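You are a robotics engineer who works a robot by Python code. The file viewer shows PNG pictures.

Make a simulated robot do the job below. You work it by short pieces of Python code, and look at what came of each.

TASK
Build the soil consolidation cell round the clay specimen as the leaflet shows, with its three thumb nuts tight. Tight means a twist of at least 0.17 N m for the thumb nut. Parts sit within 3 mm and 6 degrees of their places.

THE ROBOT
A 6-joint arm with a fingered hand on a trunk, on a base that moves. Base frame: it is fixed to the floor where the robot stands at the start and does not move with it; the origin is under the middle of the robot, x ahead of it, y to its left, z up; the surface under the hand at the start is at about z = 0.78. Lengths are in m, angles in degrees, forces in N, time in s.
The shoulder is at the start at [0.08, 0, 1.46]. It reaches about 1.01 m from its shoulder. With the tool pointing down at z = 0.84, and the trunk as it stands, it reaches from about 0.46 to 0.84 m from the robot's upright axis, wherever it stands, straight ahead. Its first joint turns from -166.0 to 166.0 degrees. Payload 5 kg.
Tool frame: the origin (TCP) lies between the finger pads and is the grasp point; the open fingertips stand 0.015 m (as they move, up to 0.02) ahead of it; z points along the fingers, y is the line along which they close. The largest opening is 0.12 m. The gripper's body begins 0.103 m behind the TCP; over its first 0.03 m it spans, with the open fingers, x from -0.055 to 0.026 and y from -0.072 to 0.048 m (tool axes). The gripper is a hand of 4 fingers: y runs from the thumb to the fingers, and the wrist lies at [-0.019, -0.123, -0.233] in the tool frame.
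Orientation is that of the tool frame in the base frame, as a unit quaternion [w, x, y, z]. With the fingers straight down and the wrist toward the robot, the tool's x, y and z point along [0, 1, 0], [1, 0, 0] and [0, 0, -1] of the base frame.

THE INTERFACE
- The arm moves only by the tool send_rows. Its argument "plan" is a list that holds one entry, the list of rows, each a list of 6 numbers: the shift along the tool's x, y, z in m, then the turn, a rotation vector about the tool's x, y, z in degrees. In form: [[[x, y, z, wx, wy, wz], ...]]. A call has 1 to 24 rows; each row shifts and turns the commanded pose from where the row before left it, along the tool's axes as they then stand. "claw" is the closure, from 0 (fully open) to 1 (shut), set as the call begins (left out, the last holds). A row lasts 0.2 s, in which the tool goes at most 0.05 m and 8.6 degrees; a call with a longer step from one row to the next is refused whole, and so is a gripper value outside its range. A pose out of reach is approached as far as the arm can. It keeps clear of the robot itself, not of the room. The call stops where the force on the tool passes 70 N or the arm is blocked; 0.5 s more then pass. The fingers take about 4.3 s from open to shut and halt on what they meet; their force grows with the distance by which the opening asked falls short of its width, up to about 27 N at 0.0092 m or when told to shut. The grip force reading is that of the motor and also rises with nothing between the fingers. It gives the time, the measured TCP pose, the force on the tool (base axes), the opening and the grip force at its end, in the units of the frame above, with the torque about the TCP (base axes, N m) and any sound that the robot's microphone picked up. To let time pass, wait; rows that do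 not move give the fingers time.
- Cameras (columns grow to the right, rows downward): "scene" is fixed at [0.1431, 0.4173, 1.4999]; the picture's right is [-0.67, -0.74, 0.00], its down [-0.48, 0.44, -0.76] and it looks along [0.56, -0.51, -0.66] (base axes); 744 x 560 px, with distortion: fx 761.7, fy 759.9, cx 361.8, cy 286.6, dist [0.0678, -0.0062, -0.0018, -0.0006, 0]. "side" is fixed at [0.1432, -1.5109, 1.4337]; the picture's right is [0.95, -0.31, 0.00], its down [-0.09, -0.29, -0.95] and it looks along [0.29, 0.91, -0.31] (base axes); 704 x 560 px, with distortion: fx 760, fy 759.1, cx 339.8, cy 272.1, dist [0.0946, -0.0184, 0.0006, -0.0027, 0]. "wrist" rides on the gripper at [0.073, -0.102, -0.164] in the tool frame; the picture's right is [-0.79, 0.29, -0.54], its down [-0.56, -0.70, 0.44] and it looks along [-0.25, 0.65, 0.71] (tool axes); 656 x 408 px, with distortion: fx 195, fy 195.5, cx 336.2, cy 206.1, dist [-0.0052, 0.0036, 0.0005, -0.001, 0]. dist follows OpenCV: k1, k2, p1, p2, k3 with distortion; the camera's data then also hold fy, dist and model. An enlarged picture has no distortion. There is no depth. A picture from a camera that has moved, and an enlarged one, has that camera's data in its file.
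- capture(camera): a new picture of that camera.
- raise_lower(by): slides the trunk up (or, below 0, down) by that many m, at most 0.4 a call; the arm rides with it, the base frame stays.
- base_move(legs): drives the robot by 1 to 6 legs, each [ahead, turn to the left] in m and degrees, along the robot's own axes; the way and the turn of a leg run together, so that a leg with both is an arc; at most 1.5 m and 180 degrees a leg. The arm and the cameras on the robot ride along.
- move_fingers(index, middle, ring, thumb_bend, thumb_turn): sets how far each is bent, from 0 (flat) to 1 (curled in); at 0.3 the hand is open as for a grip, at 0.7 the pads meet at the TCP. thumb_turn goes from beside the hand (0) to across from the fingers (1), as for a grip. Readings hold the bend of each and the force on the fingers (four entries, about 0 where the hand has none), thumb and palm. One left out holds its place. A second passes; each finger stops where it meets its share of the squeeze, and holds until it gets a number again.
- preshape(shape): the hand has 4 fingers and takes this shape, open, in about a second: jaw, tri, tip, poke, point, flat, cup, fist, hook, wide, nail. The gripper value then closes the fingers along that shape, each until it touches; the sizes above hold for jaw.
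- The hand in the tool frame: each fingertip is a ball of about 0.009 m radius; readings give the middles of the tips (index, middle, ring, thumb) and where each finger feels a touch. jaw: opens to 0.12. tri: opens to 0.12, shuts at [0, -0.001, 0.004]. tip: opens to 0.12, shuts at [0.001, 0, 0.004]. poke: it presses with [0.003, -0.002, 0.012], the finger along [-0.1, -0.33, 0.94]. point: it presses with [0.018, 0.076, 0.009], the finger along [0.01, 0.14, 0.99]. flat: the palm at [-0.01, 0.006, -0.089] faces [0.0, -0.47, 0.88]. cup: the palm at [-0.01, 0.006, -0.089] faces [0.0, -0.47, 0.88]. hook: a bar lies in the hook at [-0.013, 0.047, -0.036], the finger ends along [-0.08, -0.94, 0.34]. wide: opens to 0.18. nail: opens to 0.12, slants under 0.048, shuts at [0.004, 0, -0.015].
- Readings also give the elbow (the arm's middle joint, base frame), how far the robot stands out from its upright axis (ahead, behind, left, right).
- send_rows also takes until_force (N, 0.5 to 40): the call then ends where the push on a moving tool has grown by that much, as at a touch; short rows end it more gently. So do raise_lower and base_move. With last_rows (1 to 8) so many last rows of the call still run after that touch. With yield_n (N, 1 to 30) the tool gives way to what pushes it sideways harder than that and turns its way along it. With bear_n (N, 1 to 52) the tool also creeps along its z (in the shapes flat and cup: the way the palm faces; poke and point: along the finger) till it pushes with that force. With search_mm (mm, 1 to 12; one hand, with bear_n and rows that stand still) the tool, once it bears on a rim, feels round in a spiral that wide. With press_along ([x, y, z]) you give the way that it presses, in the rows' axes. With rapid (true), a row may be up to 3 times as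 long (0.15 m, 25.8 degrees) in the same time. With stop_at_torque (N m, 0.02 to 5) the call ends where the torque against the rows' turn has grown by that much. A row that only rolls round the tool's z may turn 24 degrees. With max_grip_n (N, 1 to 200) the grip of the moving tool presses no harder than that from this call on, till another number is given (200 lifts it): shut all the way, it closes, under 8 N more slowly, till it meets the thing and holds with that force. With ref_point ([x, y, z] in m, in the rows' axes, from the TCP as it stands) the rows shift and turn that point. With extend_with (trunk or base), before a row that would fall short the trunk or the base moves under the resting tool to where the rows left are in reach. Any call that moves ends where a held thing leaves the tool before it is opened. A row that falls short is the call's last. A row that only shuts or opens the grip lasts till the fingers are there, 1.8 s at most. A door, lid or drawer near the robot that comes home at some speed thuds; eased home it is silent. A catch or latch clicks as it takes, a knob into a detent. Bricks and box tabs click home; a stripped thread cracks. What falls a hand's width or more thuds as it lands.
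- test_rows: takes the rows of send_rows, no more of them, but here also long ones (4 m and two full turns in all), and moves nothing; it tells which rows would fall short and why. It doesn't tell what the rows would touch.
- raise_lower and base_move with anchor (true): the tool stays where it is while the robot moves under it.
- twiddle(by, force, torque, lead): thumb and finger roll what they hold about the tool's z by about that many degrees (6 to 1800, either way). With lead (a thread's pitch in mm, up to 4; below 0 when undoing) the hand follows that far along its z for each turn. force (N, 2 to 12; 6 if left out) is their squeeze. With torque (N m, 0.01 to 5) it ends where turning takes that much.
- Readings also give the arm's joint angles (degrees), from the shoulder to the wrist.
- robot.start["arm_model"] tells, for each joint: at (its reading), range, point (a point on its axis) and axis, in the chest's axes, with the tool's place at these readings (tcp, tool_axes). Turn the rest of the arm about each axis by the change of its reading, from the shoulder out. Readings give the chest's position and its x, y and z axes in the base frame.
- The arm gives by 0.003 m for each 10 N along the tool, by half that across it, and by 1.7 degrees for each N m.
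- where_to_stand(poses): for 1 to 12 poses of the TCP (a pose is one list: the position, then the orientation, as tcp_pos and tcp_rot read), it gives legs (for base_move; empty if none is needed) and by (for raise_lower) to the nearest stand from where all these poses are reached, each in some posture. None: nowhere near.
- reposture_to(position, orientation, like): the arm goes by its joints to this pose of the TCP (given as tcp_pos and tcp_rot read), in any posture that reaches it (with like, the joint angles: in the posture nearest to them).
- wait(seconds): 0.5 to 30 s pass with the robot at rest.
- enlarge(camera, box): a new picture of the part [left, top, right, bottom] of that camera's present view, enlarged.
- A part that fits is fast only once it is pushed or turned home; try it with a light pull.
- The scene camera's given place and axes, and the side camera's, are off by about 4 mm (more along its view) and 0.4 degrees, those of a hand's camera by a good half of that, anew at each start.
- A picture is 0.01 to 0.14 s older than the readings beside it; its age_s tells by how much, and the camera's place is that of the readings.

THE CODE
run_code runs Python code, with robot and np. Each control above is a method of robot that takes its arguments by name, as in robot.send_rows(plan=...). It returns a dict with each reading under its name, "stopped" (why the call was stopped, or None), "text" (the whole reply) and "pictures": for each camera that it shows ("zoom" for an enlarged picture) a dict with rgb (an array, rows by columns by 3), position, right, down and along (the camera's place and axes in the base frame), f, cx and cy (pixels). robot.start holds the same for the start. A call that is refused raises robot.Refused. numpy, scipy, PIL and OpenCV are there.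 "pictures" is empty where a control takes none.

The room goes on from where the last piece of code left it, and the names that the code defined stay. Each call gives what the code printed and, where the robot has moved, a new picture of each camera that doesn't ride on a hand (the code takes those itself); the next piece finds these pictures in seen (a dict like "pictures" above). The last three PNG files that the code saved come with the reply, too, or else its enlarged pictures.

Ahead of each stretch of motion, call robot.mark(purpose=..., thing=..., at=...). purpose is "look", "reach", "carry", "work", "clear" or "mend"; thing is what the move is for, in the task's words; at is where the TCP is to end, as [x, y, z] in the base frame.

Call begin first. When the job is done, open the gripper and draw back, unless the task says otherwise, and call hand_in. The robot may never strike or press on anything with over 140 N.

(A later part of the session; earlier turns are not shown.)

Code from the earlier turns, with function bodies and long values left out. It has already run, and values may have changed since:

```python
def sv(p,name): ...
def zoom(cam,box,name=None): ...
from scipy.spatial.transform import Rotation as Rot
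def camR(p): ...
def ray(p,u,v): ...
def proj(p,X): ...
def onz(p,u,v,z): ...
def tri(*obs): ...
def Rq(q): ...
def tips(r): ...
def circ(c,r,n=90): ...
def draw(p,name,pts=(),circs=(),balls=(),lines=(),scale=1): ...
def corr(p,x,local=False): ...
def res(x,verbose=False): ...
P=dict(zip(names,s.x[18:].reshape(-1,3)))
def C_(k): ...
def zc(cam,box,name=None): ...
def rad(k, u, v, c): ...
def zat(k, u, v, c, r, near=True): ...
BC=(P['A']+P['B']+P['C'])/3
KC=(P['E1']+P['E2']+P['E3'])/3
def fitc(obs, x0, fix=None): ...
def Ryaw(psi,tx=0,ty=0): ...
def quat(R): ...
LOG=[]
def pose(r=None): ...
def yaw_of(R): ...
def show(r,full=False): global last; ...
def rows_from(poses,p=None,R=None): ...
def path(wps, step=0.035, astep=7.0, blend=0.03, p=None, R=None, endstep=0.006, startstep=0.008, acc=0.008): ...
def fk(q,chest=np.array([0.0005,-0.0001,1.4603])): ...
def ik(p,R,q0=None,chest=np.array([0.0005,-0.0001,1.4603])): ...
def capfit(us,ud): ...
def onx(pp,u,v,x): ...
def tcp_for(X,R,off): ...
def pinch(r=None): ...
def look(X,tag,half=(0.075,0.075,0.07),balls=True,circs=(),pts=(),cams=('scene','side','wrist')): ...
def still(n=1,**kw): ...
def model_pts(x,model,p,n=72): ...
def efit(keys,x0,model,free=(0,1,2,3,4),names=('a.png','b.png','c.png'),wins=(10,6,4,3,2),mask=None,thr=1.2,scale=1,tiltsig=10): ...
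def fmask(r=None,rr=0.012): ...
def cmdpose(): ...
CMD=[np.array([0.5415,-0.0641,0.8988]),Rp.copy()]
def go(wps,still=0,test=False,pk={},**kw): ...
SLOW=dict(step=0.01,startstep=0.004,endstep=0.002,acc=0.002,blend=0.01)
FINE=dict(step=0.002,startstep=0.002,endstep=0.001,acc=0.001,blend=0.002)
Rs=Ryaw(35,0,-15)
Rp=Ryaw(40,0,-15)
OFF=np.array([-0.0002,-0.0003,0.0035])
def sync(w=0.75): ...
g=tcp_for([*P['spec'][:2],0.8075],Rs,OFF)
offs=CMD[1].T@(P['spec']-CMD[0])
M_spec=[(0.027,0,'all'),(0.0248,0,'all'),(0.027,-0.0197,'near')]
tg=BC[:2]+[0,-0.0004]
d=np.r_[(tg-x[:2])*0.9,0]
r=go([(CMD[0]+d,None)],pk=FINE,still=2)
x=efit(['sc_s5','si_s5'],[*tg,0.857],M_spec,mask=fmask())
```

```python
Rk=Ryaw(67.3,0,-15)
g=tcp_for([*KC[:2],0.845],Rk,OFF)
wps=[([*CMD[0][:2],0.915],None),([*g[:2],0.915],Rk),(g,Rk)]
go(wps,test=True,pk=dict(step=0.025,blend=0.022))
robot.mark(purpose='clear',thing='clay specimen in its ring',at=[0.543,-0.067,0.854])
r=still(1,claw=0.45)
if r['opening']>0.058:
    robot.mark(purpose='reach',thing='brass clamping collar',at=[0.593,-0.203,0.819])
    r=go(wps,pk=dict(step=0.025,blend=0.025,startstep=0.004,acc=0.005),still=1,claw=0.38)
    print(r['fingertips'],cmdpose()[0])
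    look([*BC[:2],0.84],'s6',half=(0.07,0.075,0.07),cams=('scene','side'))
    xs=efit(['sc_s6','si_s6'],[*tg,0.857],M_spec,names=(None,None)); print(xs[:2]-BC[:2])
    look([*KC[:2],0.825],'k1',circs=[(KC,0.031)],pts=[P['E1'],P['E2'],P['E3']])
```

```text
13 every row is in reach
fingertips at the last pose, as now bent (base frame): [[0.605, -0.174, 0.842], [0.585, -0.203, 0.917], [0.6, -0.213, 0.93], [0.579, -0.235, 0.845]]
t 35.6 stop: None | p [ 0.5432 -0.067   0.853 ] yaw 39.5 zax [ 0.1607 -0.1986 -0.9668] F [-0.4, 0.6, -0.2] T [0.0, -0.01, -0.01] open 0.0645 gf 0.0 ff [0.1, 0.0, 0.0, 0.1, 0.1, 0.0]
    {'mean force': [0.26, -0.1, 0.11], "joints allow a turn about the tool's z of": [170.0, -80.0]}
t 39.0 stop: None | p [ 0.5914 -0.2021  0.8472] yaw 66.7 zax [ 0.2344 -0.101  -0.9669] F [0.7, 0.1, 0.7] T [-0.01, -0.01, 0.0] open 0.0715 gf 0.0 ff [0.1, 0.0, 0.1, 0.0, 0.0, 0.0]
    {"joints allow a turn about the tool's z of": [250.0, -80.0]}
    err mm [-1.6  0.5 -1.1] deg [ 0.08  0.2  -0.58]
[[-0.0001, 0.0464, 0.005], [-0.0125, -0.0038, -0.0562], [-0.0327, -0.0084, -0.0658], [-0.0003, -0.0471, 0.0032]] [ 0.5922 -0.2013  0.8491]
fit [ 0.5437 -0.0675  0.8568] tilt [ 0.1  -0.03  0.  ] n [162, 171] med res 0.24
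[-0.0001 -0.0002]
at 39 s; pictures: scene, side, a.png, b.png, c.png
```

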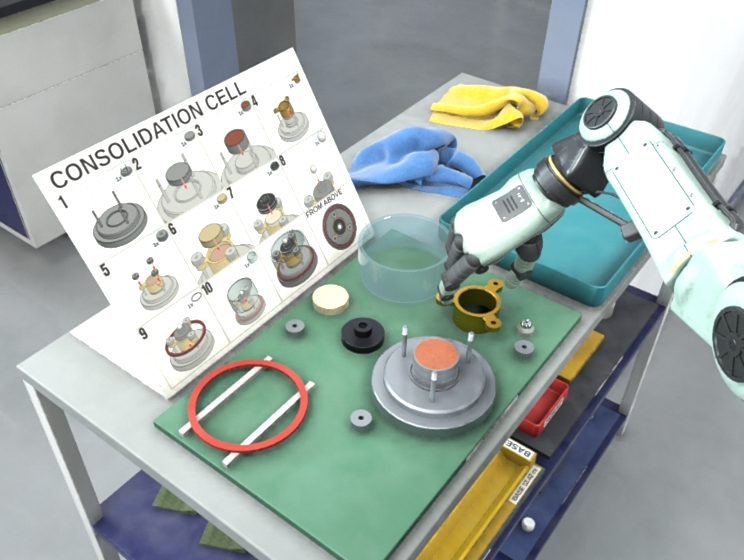

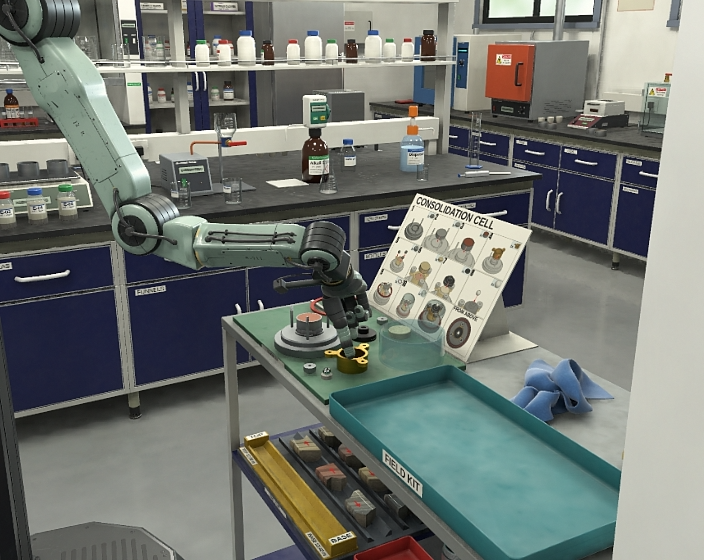

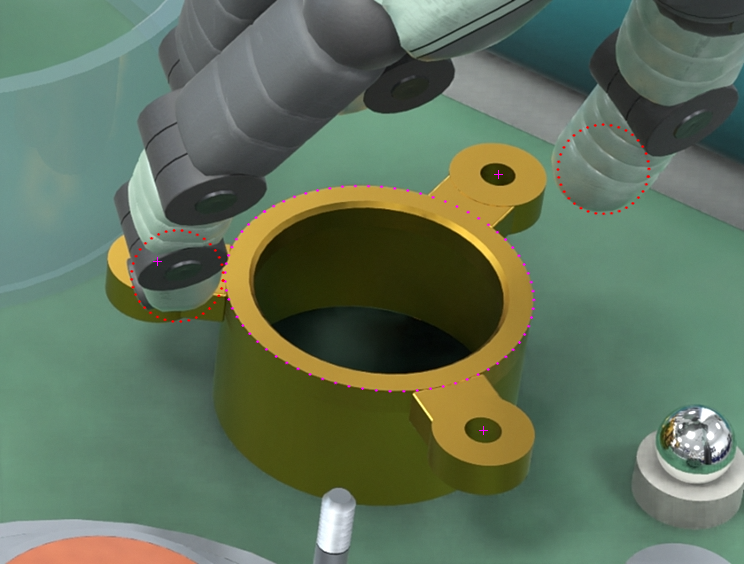

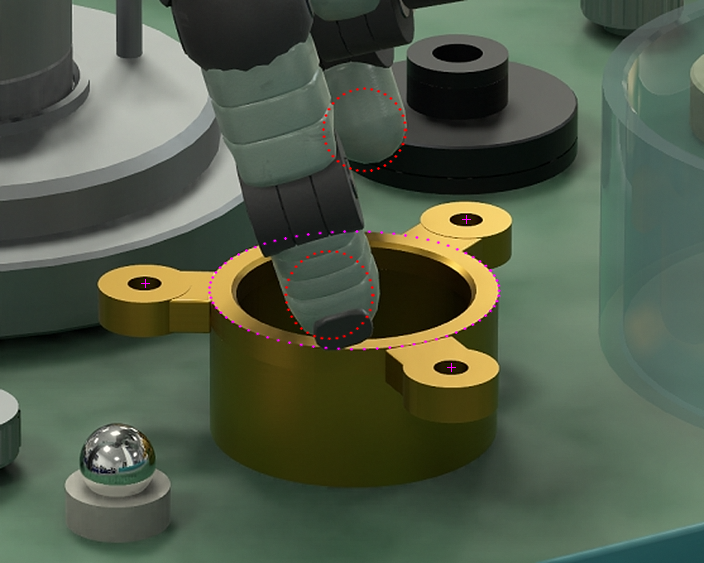

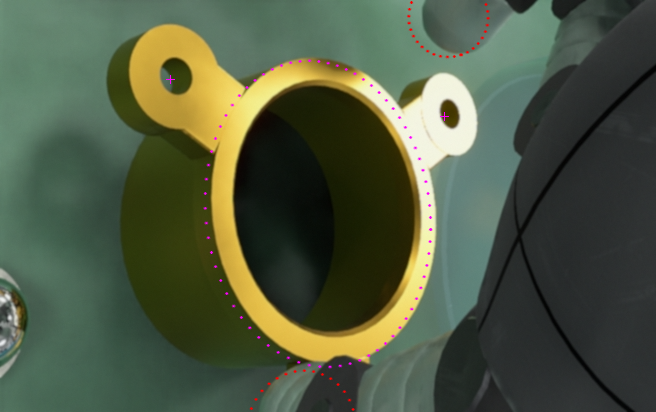

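```python
CMD[1]=Rot.from_rotvec(np.radians([0.06,0.24,-0.5])).as_matrix()@CMD[1]; sync(0.3)
g=tcp_for([*KC[:2],0.8155],Rk,OFF)
r=go([(g+[0,0,0.02],Rk),(g,Rk)],pk=SLOW,until_force=3)
M_col=[(0.031,0,'all'),(0.0264,0,'all'),(0.031,-0.0315,'near')]
for a in (0,120,240):
    c=0.045*np.array([np.cos(np.radians(a)),np.sin(np.radians(a))]); M_col+=[(0.0036,0,'all',c),(0.010,0,'all',c)]
if not r['stopped']:
    r=still(2,claw=0.65,max_grip_n=16); print(r['fingertips'],tips(r)[[0,3]])
    look([*KC[:2],0.825],'k2')
    x=efit(['sc_k2','si_k2'],[*KC,0,0,37.9],M_col,free=range(6),mask=fmask())
```

```text
t 40.8 stop: None | p [ 0.5918 -0.2039  0.8182] yaw 67.3 zax [ 0.2329 -0.0992 -0.9674] F [-1.0, -0.3, 0.7] T [-0.01, -0.01, -0.02] open 0.0715 gf 0.0 ff [0.0, 0.1, 0.1, 0.1, 0.0, 0.2]
    {"joints allow a turn about the tool's z of": [250.0, -80.0]}
    err mm [-1.2 -1.3 -0.6] deg [0.03 0.35 0.02]
t 42.3 stop: None | p [ 0.5917 -0.2035  0.8184] yaw 67.3 zax [ 0.2329 -0.0992 -0.9674] F [0.0, 1.6, 0.5] T [0.01, 0.01, -0.04] open 0.0538 gf 15.8 ff [15.1, 0.0, 0.0, 0.0, 14.4, 0.1]
    {'mean force': [0.21, 0.24, 0.53], 'touch': [[0.0003, 0.0307, 0.0053], None, None, [-0.0005, -0.0301, 0.0022]], "joints allow a turn about the tool's z of": [250.0, -80.0]}
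[[-0.0014, 0.0371, 0.0055], [-0.0115, -0.0043, -0.0662], [-0.0339, -0.0074, -0.0739], [-0.0001, -0.0366, 0.0032]] [[ 0.6085 -0.1703  0.8134]
 [ 0.5784 -0.2376  0.8154]]
fit [ 0.5939 -0.2032  0.8249] tilt [ 0.03  0.06 37.86] n [251, 275] med res 0.29
at 42 s; pictures: scene, side, c.png, a.png, b.png
```

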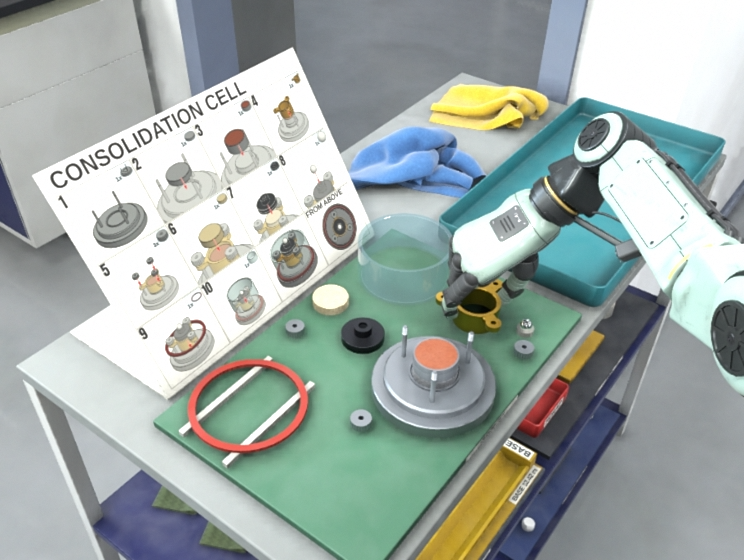

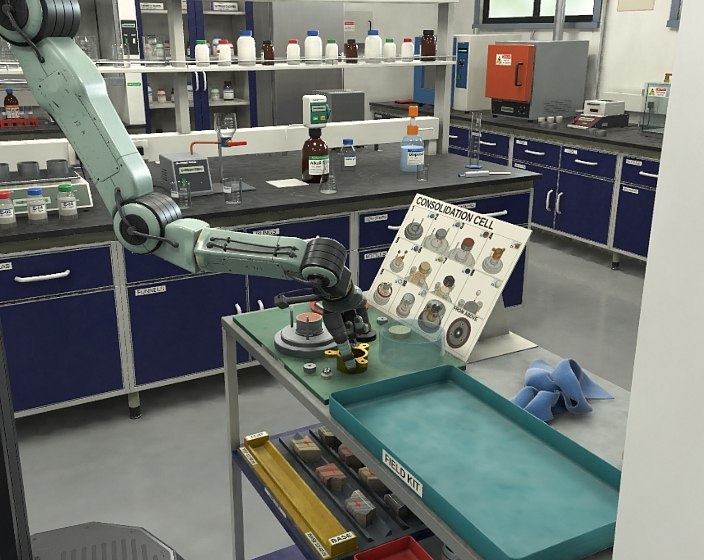

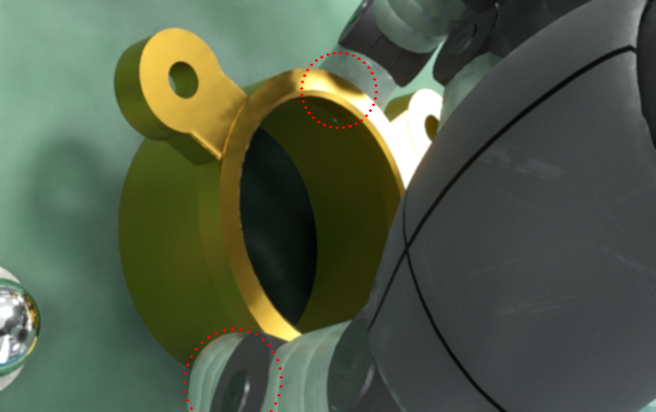

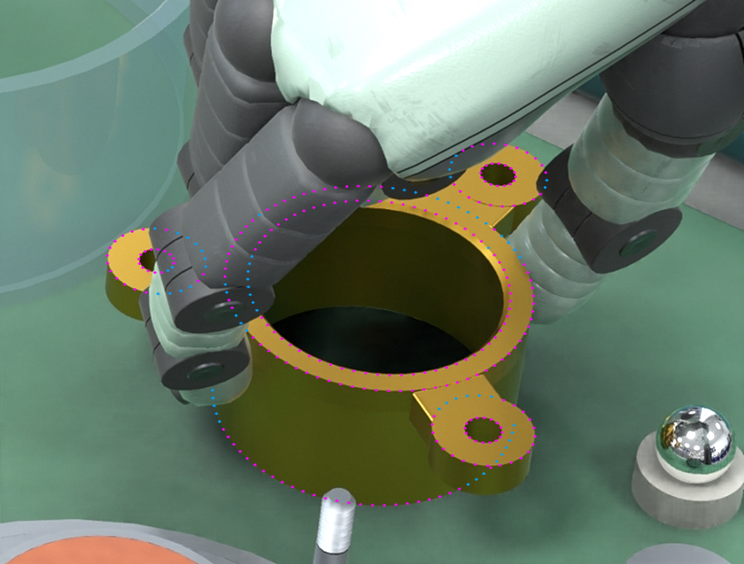

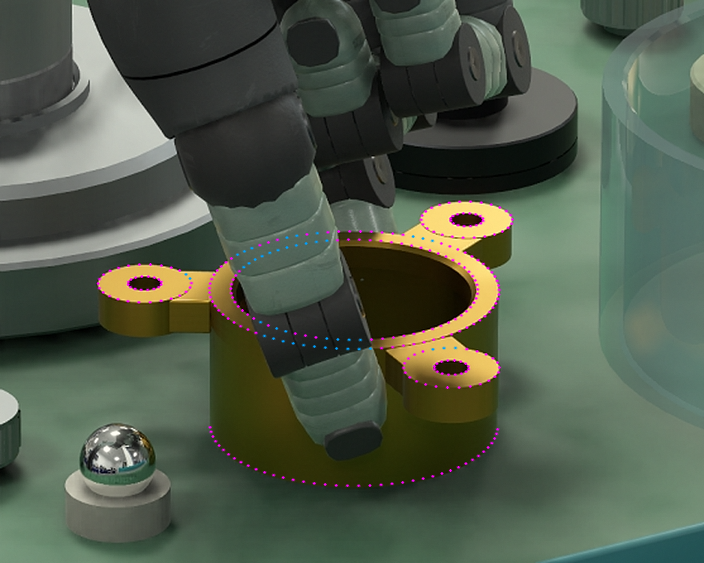

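```python
def Robj(x): return Rot.from_rotvec(np.radians([x[3],x[4],0])).as_matrix()@Rot.from_rotvec([0,0,np.radians(x[5])]).as_matrix()
def tool_for(x,xt):
    # commanded tool pose that brings the held thing from pose x to pose xt
    x=np.array(x,float);xt=np.array(xt,float); dR=Robj(xt)@Robj(x).T
    return (xt[:3]+dR@(CMD[0]-x[:3]),dR@CMD[1])
robot.mark(purpose='carry',thing='brass clamping collar',at=[0.543,-0.067,0.858])
h,Rh=tool_for([*x[:3],0,0,x[5]],[*BC[:2],0.894,0,0,9.85])
r=go([([*CMD[0][:2],0.925],None),([*h[:2],0.925],Rh),(h,Rh)],pk=dict(step=0.022,blend=0.03,startstep=0.003,acc=0.004,endstep=0.003),still=2)
look([*BC[:2],0.875],'k3',half=(0.07,0.075,0.07))
x=efit(['sc_k3','si_k3'],[*BC[:2],0.894,0,0,9.85],M_col,free=range(6),mask=fmask()); print(x[:2]-BC[:2])
```

```text
t 46.6 stop: None | p [ 0.5414 -0.0666  0.8869] yaw 39.7 zax [ 0.163  -0.2036 -0.9654] F [0.5, 0.2, -2.8] T [0.01, 0.01, -0.01] open 0.0532 gf 16.4 ff [14.8, 0.0, 0.0, 0.0, 14.8, 0.0]
    {'mean force': [-0.13, 0.03, -2.87], 'touch': [[-0.0004, 0.0304, 0.0053], None, None, [-0.0013, -0.0296, 0.0034]], "joints allow a turn about the tool's z of": [160.0, -70.0]}
    err mm [-1.9 -0.3 -1. ] deg [-0.26  0.13  0.39]
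fit [ 0.5432 -0.0682  0.8923] tilt [-0.44 -0.12 10.33] n [236, 245] med res 0.28
[-0.0005 -0.0009]
at 47 s; pictures: scene, side, c.png, a.png, b.png
```

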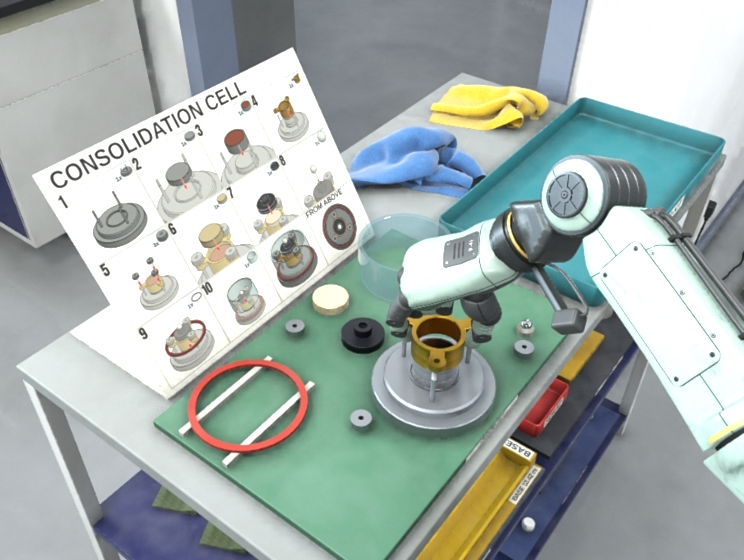

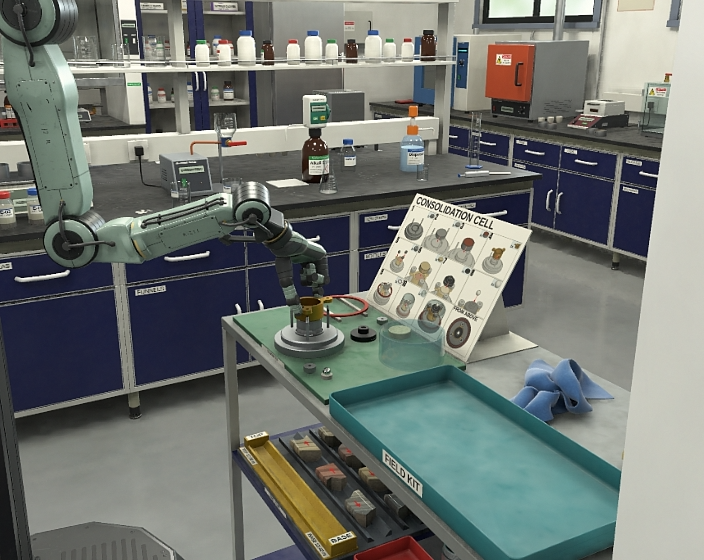

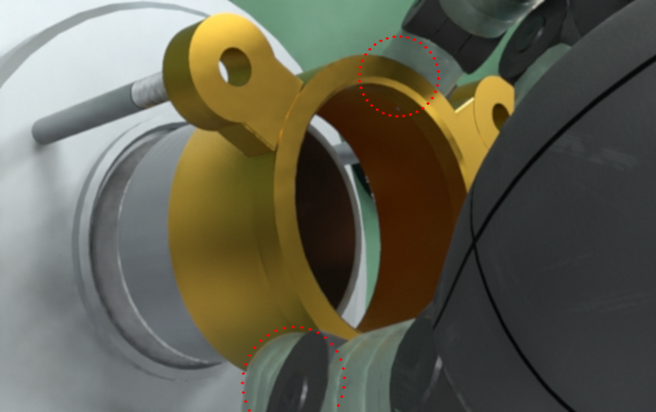

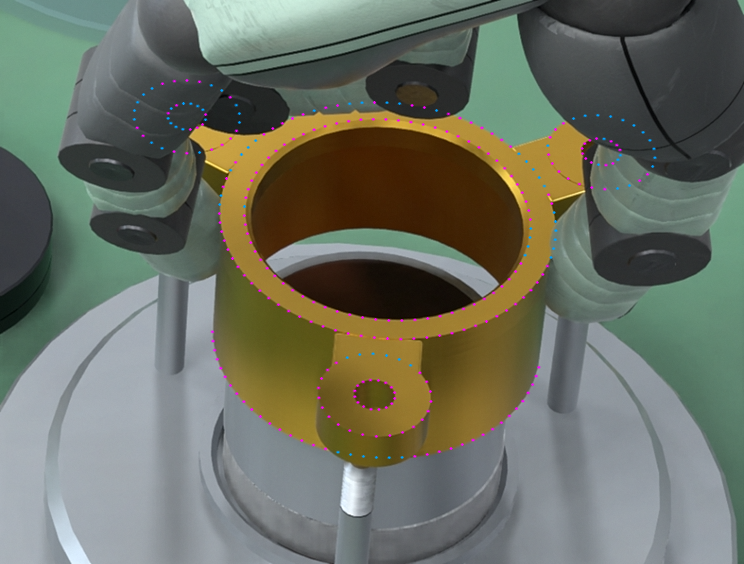

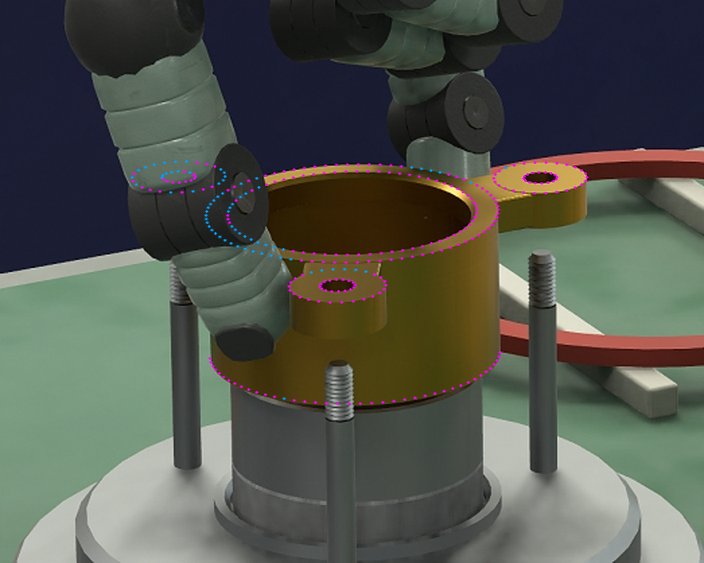

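```python
tg=BC[:2]+[0,-0.0001]
h,Rh=tool_for(x,[*tg,0.8900,0,0,9.85])
r=go([(h,Rh)],pk=FINE,still=2)
look([*BC[:2],0.875],'k4',half=(0.07,0.075,0.07),cams=('scene','side'))
x=efit(['sc_k4','si_k4'],[*tg,0.890,0,0,9.85],M_col,free=range(6),mask=fmask()); print(x[:2]-tg)
if np.linalg.norm(x[:2]-tg)<0.0007:
    h,Rh=tool_for(x,[*tg,0.889,0,0,9.85])
    r=go([(h,Rh),(h+[0,0,-0.011],Rh)],pk=dict(step=0.0012,startstep=0.001,endstep=0.001,acc=0.001,blend=0.001),until_force=3)
    look([*BC[:2],0.865],'k5',half=(0.07,0.075,0.07))
    x=efit(['sc_k5','si_k5'],[*tg,0.889+CMD[0][2]-h[2],0,0,9.85],M_col,free=range(6),mask=fmask()); print(x[:2]-tg)
```

```text
t 47.7 stop: None | p [ 0.5414 -0.0674  0.8846] yaw 39.3 zax [ 0.1638 -0.1962 -0.9668] F [-0.8, -0.6, -3.1] T [-0.04, -0.01, -0.02] open 0.0532 gf 15.9 ff [14.8, 0.0, 0.1, 0.0, 14.9, 0.1]
    {'mean force': [0.17, -0.1, -2.62], 'touch': [[-0.0006, 0.0313, 0.0048], None, None, [-0.0009, -0.0298, 0.0039]], "joints allow a turn about the tool's z of": [160.0, -70.0]}
    err mm [-2.4 -1.9 -1.1] deg [-0.19 -0.12  0.46]
fit [ 0.544  -0.0673  0.89  ] tilt [-0.11 -0.4   9.89] n [240, 236] med res 0.26
[0.0002 0.0001]
t 50.2 stop: None | p [ 0.5423 -0.065   0.8729] yaw 38.9 zax [ 0.1569 -0.1916 -0.9688] F [0.1, 0.1, -2.8] T [0.03, -0.02, -0.01] open 0.0532 gf 16.1 ff [14.8, 0.0, 0.1, 0.0, 14.9, 0.0]
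    {'touch': [[-0.0002, 0.0315, 0.0047], None, None, [-0.0016, -0.0309, 0.0041]], "joints allow a turn about the tool's z of": [160.0, -70.0]}
    err mm [-1.2  0.5 -0.8] deg [ 0.03 -0.19  0.13]
fit [ 0.5434 -0.0672  0.8788] tilt [ 0.13 -0.01  9.49] n [241, 240] med res 0.26
[-0.0004  0.0002]
at 50 s; pictures: scene, side, c.png, a.png, b.png
```

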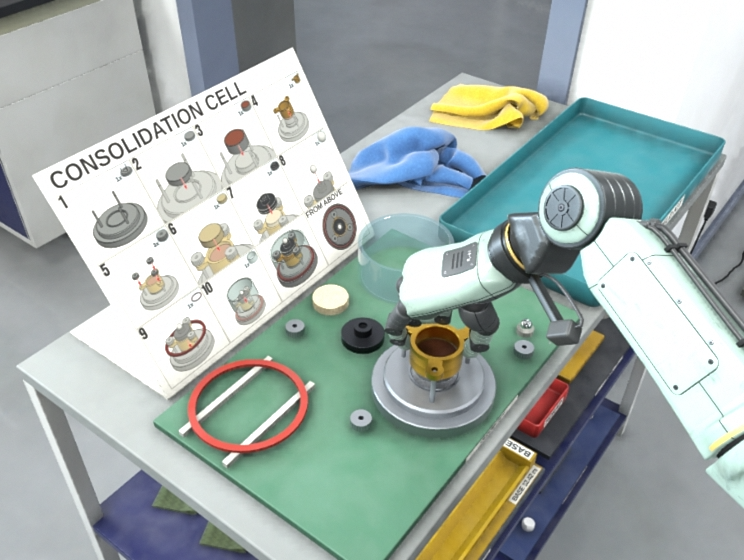

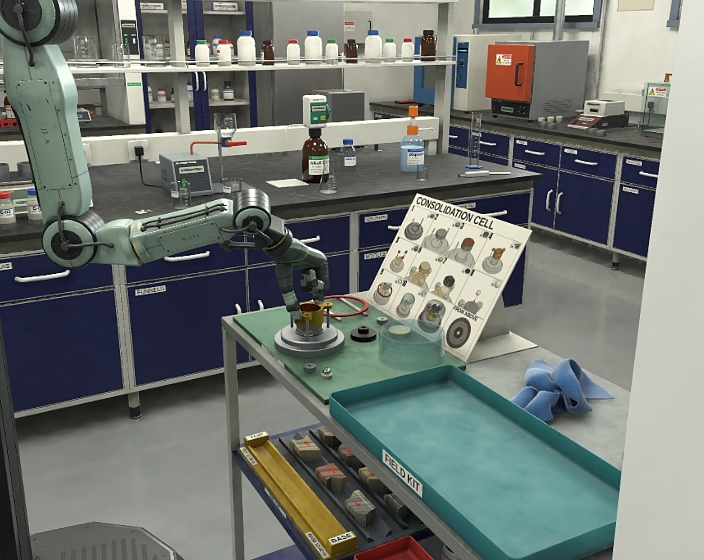

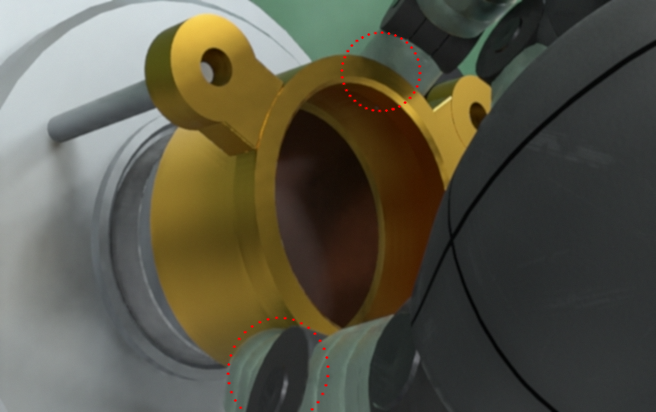

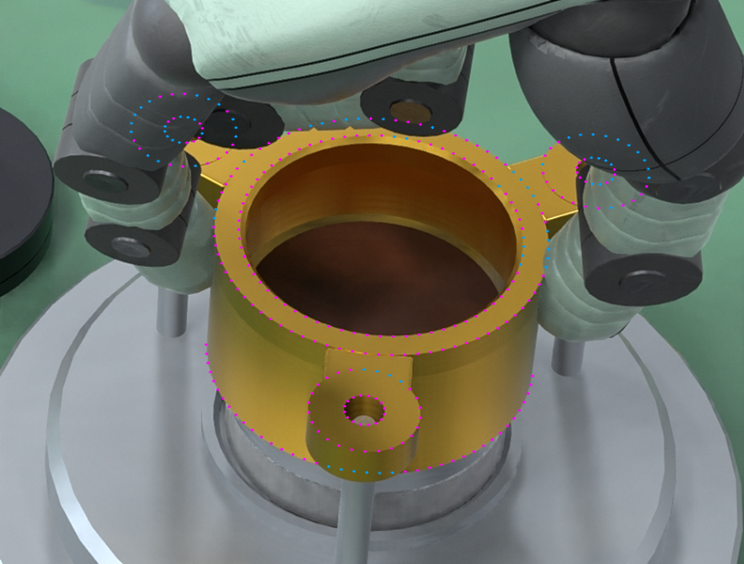

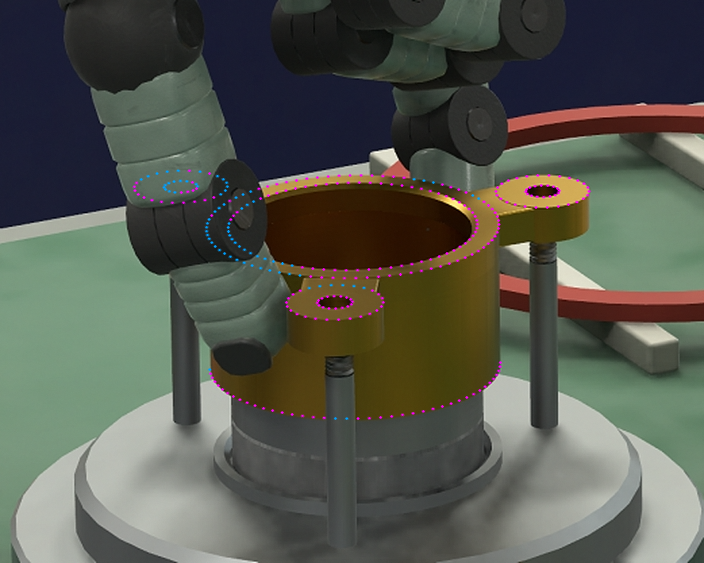

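```python
d=np.array([0.0002,-0.0001,0])
r=go([(CMD[0]+d+[0,0,-0.003],None),(CMD[0]+d+[0,0,-0.022],None)],pk=dict(step=0.0017,startstep=0.0015,endstep=0.001,acc=0.001,blend=0.001),until_force=5)
look([*BC[:2],0.855],'k6',half=(0.07,0.075,0.07))
x=efit(['sc_k6','si_k6'],[*tg,pose()[0][2]+0.0055,0,0,9.85],M_col,free=range(6),mask=fmask()); print(x[:2]-tg)
```

```text
t 53.3 stop: stopped in row 13: the force on the tool changed by as much as was asked; the commanded pose now lies on the row's line, as far along as the tool got | p [ 0.5416 -0.0666  0.8557] yaw 38.8 zax [ 0.1558 -0.1935 -0.9687] F [1.2, 1.1, -0.1] T [0.0, 0.0, -0.02] open 0.0539 gf 15.9 ff [15.5, 0.0, 0.0, 0.0, 15.0, 0.0]
    {'touch': [[-0.0006, 0.0297, 0.0056], None, None, [-0.0012, -0.0309, 0.0026]], "joints allow a turn about the tool's z of": [170.0, -80.0], 'stopped in row 13': "the force on the tool changed by as much as was asked; the commanded pose now lies on the row's line, as far along as the tool got"}
    err mm [-2.1 -1.   4. ] deg [-0.06 -0.14  0.02]
fit [ 0.5435 -0.0675  0.8628] tilt [ 0.12  0.13 10.57] n [241, 236] med res 0.45
[-0.0003 -0.0001]
at 53 s; pictures: scene, side, c.png, a.png, b.png
```

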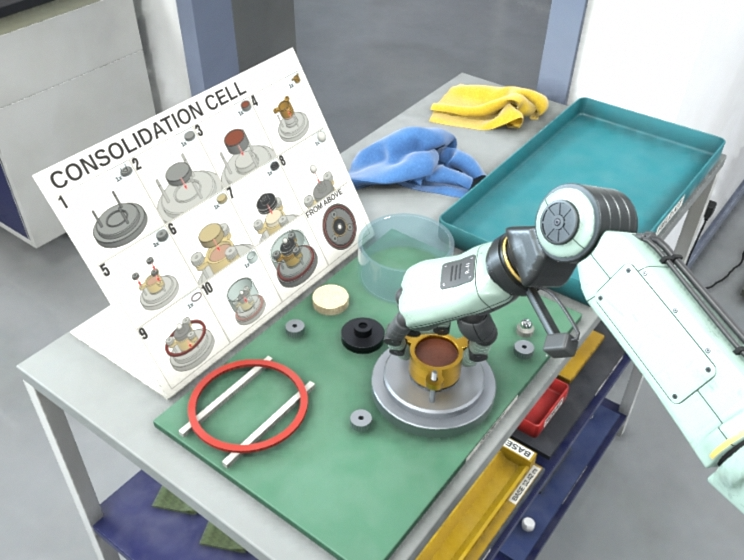

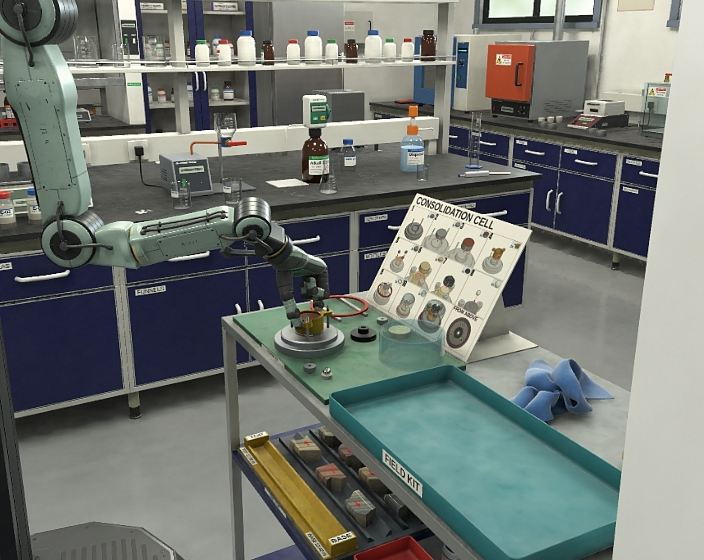

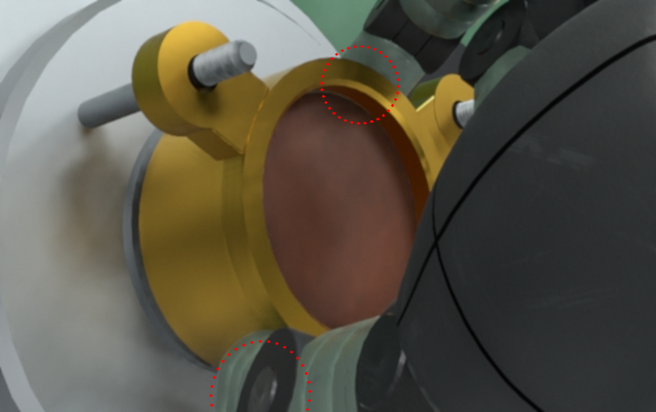

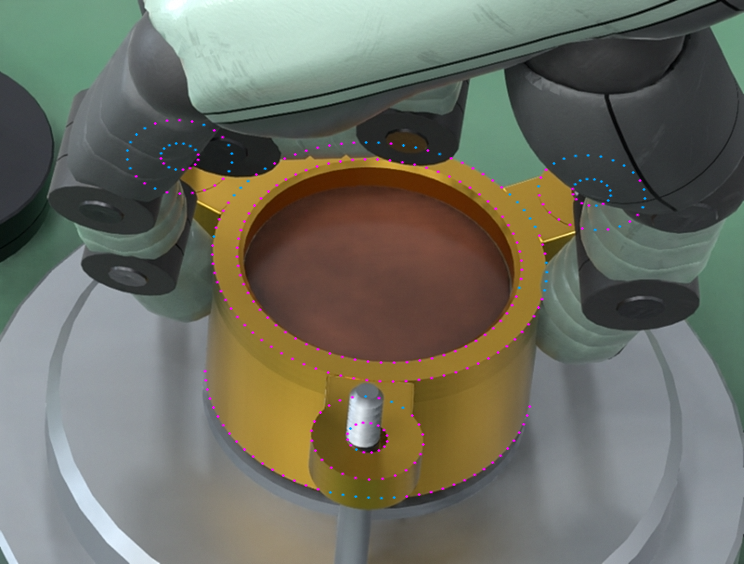

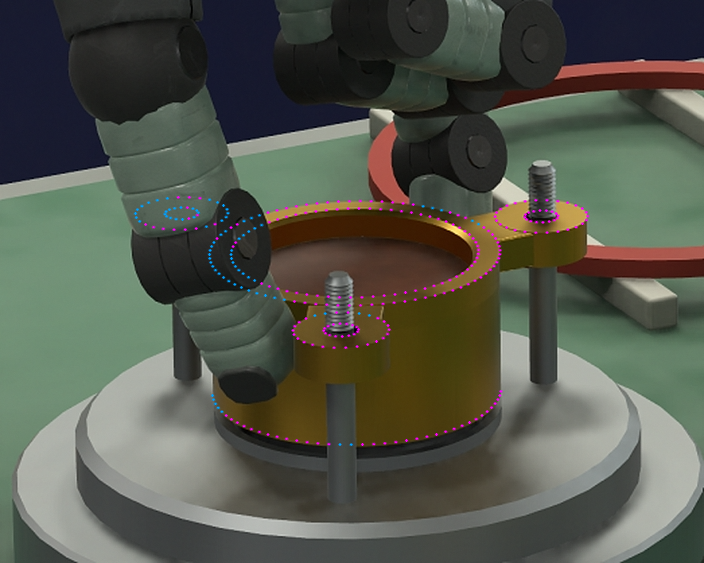

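```python
CMD[0]=np.array([0.5428,-0.0661,0.8562])
robot.mark(purpose='clear',thing='brass clamping collar',at=[0.543,-0.07,0.90])
r=still(1,claw=0.39)
if r['opening']>0.066:
    r=go([(CMD[0]+[0,0,0.035],None),(CMD[0]+[-0.002,-0.008,0.047],None)],pk=dict(step=0.015,startstep=0.004,acc=0.005,endstep=0.02,blend=0.01))
    Rn=Ryaw(20); g=tcp_for([*P['n1'][:2],0.828],Rn,OFF)
    robot.mark(purpose='reach',thing='first thumb nut',at=[0.508,-0.197,0.808])
    r=go([([*g[:2],0.905],Rn),(g,Rn)],pk=dict(step=0.025,blend=0.045,startstep=0.012,acc=0.005),still=1,claw=0.68)
    print(r['fingertips'],cmdpose()[0])
    look([*BC[:2],0.855],'k7',half=(0.07,0.075,0.07),cams=('scene','side'))
    xk=efit(['sc_k7','si_k7'],[*tg,0.8628,0,0,10],M_col,free=range(6),names=(None,None))
    look([*P['n1'][:2],0.815],'n1a',half=(0.06,0.06,0.06),circs=[(P['n1'],0.0122)],pts=[P['n1']])
```

```text
t 54.9 stop: None | p [ 0.5416 -0.0666  0.8555] yaw 38.9 zax [ 0.1569 -0.1916 -0.9688] F [0.2, 0.2, 0.2] T [0.02, -0.01, 0.02] open 0.0726 gf 0.1 ff [0.1, 0.0, 0.0, 0.1, 0.0, 0.0]
    {'mean force': [-0.14, 0.06, -0.34], "joints allow a turn about the tool's z of": [170.0, -80.0]}
t 56.3 stop: None | p [ 0.5399 -0.0757  0.9024] yaw 38.9 zax [ 0.1569 -0.1916 -0.9688] F [-1.6, -0.7, -0.4] T [-0.02, 0.0, -0.02] open 0.0731 gf 0.0 ff [0.0, 0.0, 0.0, 0.1, 0.1, 0.1]
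    {"joints allow a turn about the tool's z of": [150.0, -60.0]}
    err mm [-0.9 -1.6 -0.8] deg [ 0.03 -0.19  0.13]
t 58.8 stop: None | p [ 0.508  -0.1974  0.8318] yaw 20.2 zax [ 0.0033 -0.0023 -1.    ] F [-0.4, 0.1, 0.2] T [-0.01, 0.01, 0.02] open 0.0376 gf 0.1 ff [0.0, 0.0, 0.0, 0.0, 0.0, 0.0]
    {"joints allow a turn about the tool's z of": [160.0, -90.0]}
    err mm [-0.2 -0.8  0.3] deg [-0.13 -0.19  0.2 ]
[[0.0009, 0.0284, 0.0051], [-0.011, -0.0042, -0.0547], [-0.0325, -0.0075, -0.0651], [0.0004, -0.029, 0.0029]] [ 0.5072 -0.1962  0.8323]
fit [ 0.5436 -0.0675  0.8627] tilt [ 0.07  0.2  10.51] n [291, 169] med res 0.27
at 59 s; pictures: scene, side, a.png, b.png, c.png
```

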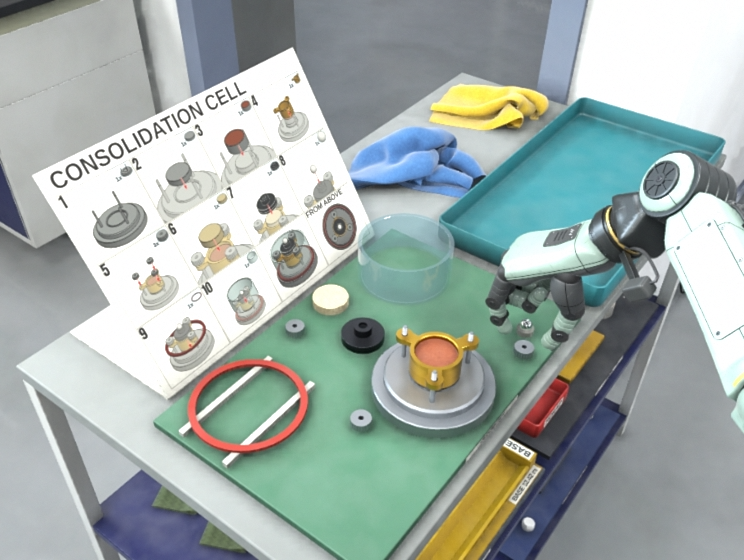

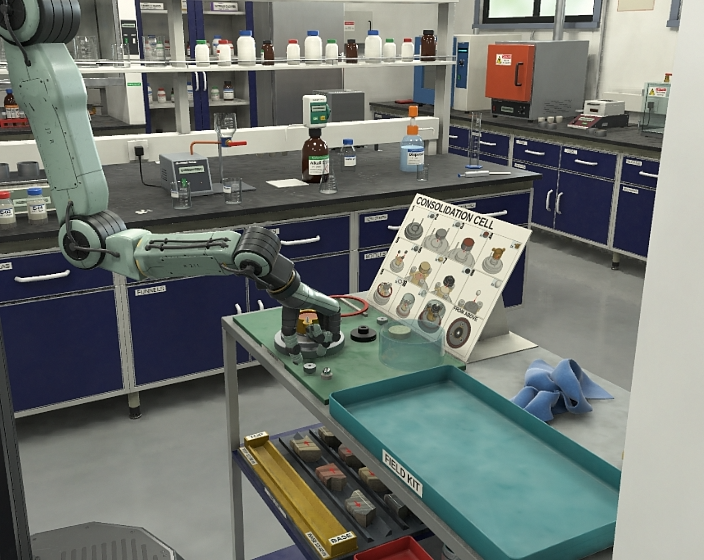

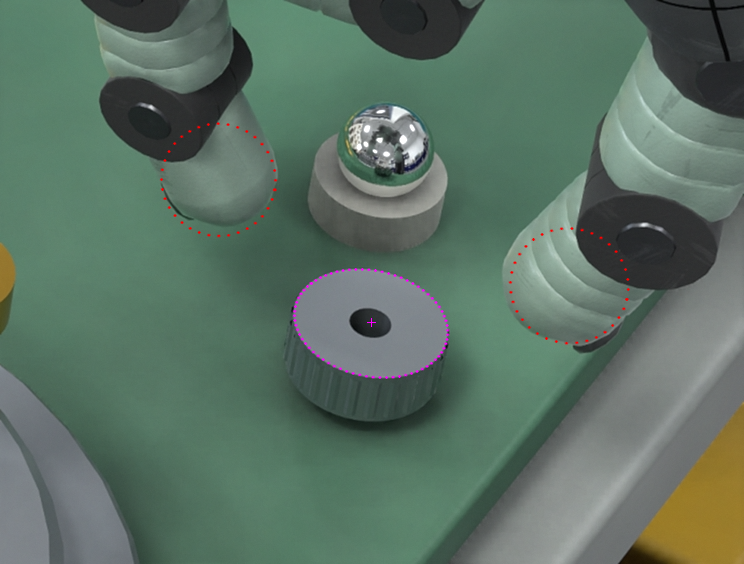

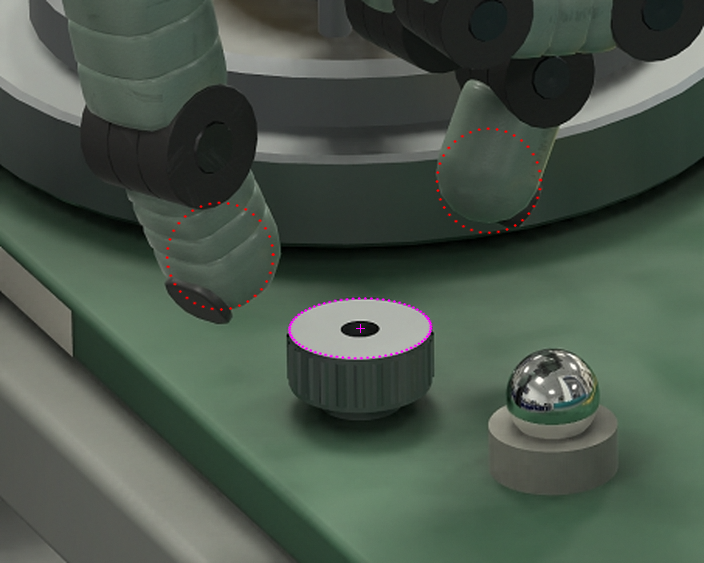

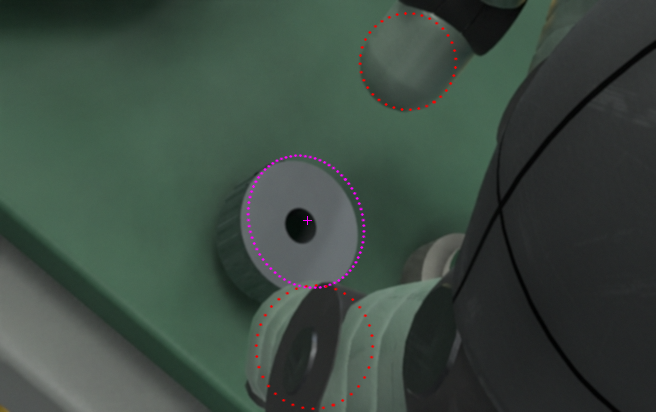

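```python
OFFN=np.array([0.0,0.0,0.0035])
g=np.array([*P['n1'][:2],0.8075])
r=go([(g,Rn)],pk=dict(step=0.006,startstep=0.004,endstep=0.001,acc=0.001),until_force=4); print(r['fingertips'])
r=still(2,claw=0.9,max_grip_n=8); print(r['fingertips'],tips(r)[[0,3]])
M_nut=[(0.0121,0,'all'),(0.0032,0,'all'),(0.0123,-0.010,'near')]
look([*P['n1'][:2],0.81],'n1b',half=(0.06,0.06,0.05))
x=efit(['sc_n1b','si_n1b'],P['n1'],M_nut,mask=fmask(rr=0.009)); print(x[:3]-P['n1'],CMD[1].T@(x[:3]-CMD[0]))
```

```text
t 60.8 stop: None | p [ 0.5078 -0.1981  0.8094] yaw 20.2 zax [ 0.0033 -0.0023 -1.    ] F [-0.1, -0.1, 1.8] T [0.01, 0.01, 0.01] open 0.0376 gf 0.0 ff [0.7, 0.0, 0.0, 0.1, 0.0, 0.0]
    {'touch': [[0.0041, 0.0293, 0.0157], None, None, None], "joints allow a turn about the tool's z of": [210.0, -120.0]}
    err mm [-0.1 -1.2  1.9] deg [-0.13 -0.19  0.2 ]
[[0.0009, 0.0284, 0.0051], [-0.011, -0.0042, -0.0547], [-0.0325, -0.0075, -0.0651], [0.0004, -0.029, 0.0029]]
t 62.3 stop: None | p [ 0.5076 -0.1979  0.8093] yaw 20.2 zax [ 0.0033 -0.0023 -1.    ] F [0.4, -0.1, 0.2] T [0.0, -0.01, 0.01] open 0.0217 gf 8.3 ff [7.4, 0.0, 0.1, 0.1, 6.9, 0.0]
    {'mean force': [0.16, 0.11, 0.85], 'touch': [[0.0011, 0.0118, 0.0055], None, None, [0.0013, -0.0133, 0.0033]], "joints allow a turn about the tool's z of": [210.0, -120.0]}
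[[0.0003, 0.0182, 0.005], [-0.0116, -0.0041, -0.0648], [-0.0329, -0.0077, -0.073], [-0.0004, -0.02, 0.0034]] [[ 0.5246 -0.1913  0.8043]
 [ 0.489  -0.2052  0.8059]]
fit [ 0.5073 -0.1966  0.8072] tilt [-0.26 -0.26  0.  ] n [54, 47] med res 0.28
[-0.0006  0.0002  0.0002] [ 0.0004 -0.0005  0.0003]
at 62 s; pictures: scene, side, c.png, a.png, b.png
```

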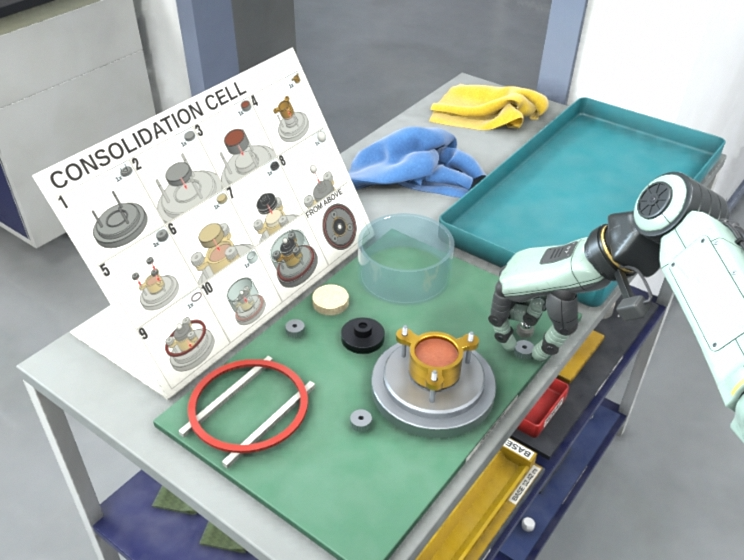

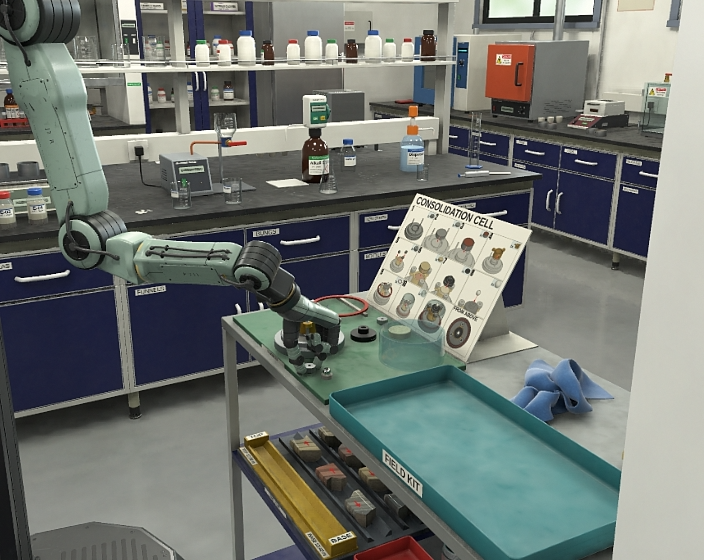

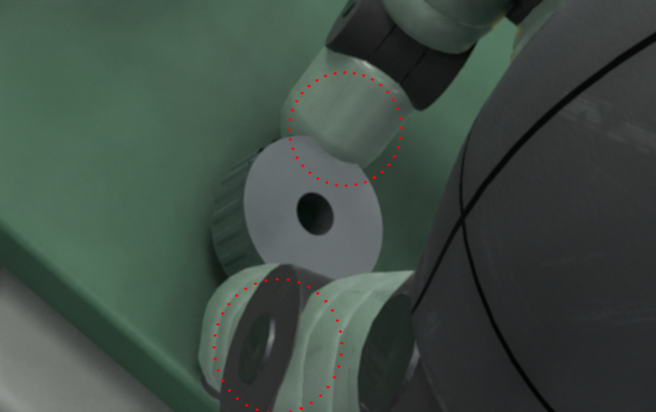

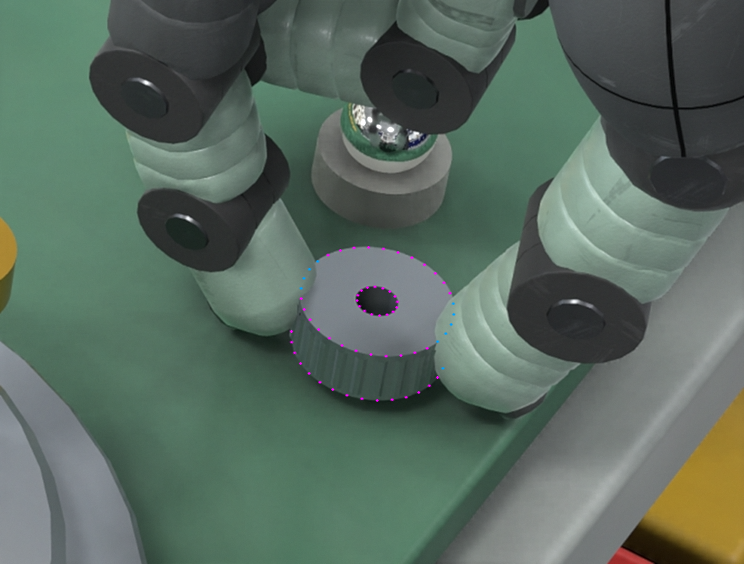

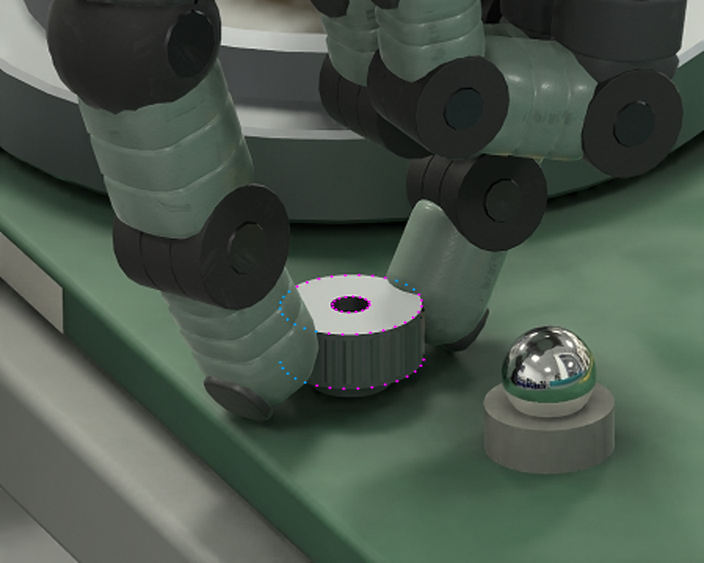

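```python
robot.mark(purpose='carry',thing='first thumb nut',at=[0.528,-0.109,0.888])
h,Rh=tool_for([*x[:3],0,0,20],[*P['B'][:2],0.8935,0,0,10])
r=go([([*CMD[0][:2],0.912],None),([*h[:2],0.912],Rh),(h,Rh)],pk=dict(step=0.022,blend=0.04,startstep=0.003,acc=0.004,endstep=0.003),still=2)
look([*P['B'][:2],0.882],'n1c',half=(0.06,0.06,0.05))
x=efit(['sc_n1c','si_n1c'],[*P['B'][:2],0.893],M_nut,mask=fmask(rr=0.009)); print(x[:3]-P['B'],CMD[1].T@(x[:3]-CMD[0]))
```

```text
t 65.6 stop: None | p [ 0.5271 -0.1088  0.8947] yaw 10.2 zax [ 0.0013  0.0015 -1.    ] F [0.5, -0.4, -0.3] T [-0.01, -0.01, -0.01] open 0.0213 gf 8.0 ff [6.6, 0.0, 0.0, 0.1, 6.5, 0.1]
    {'mean force': [-0.17, 0.27, -0.36], 'touch': [[0.0012, 0.0117, 0.0049], None, None, [0.002, -0.0132, 0.0032]], "joints allow a turn about the tool's z of": [120.0, -70.0]}
    err mm [-1.8  0.8  0.9] deg [ 0.09 -0.07  0.23]
fit [ 0.528  -0.1087  0.8936] tilt [0.08 0.02 0.  ] n [51, 51] med res 0.25
[-0.0003  0.0006  0.0189] [ 0.001  -0.0007  0.0002]
at 66 s; pictures: scene, side, c.png, a.png, b.png
```

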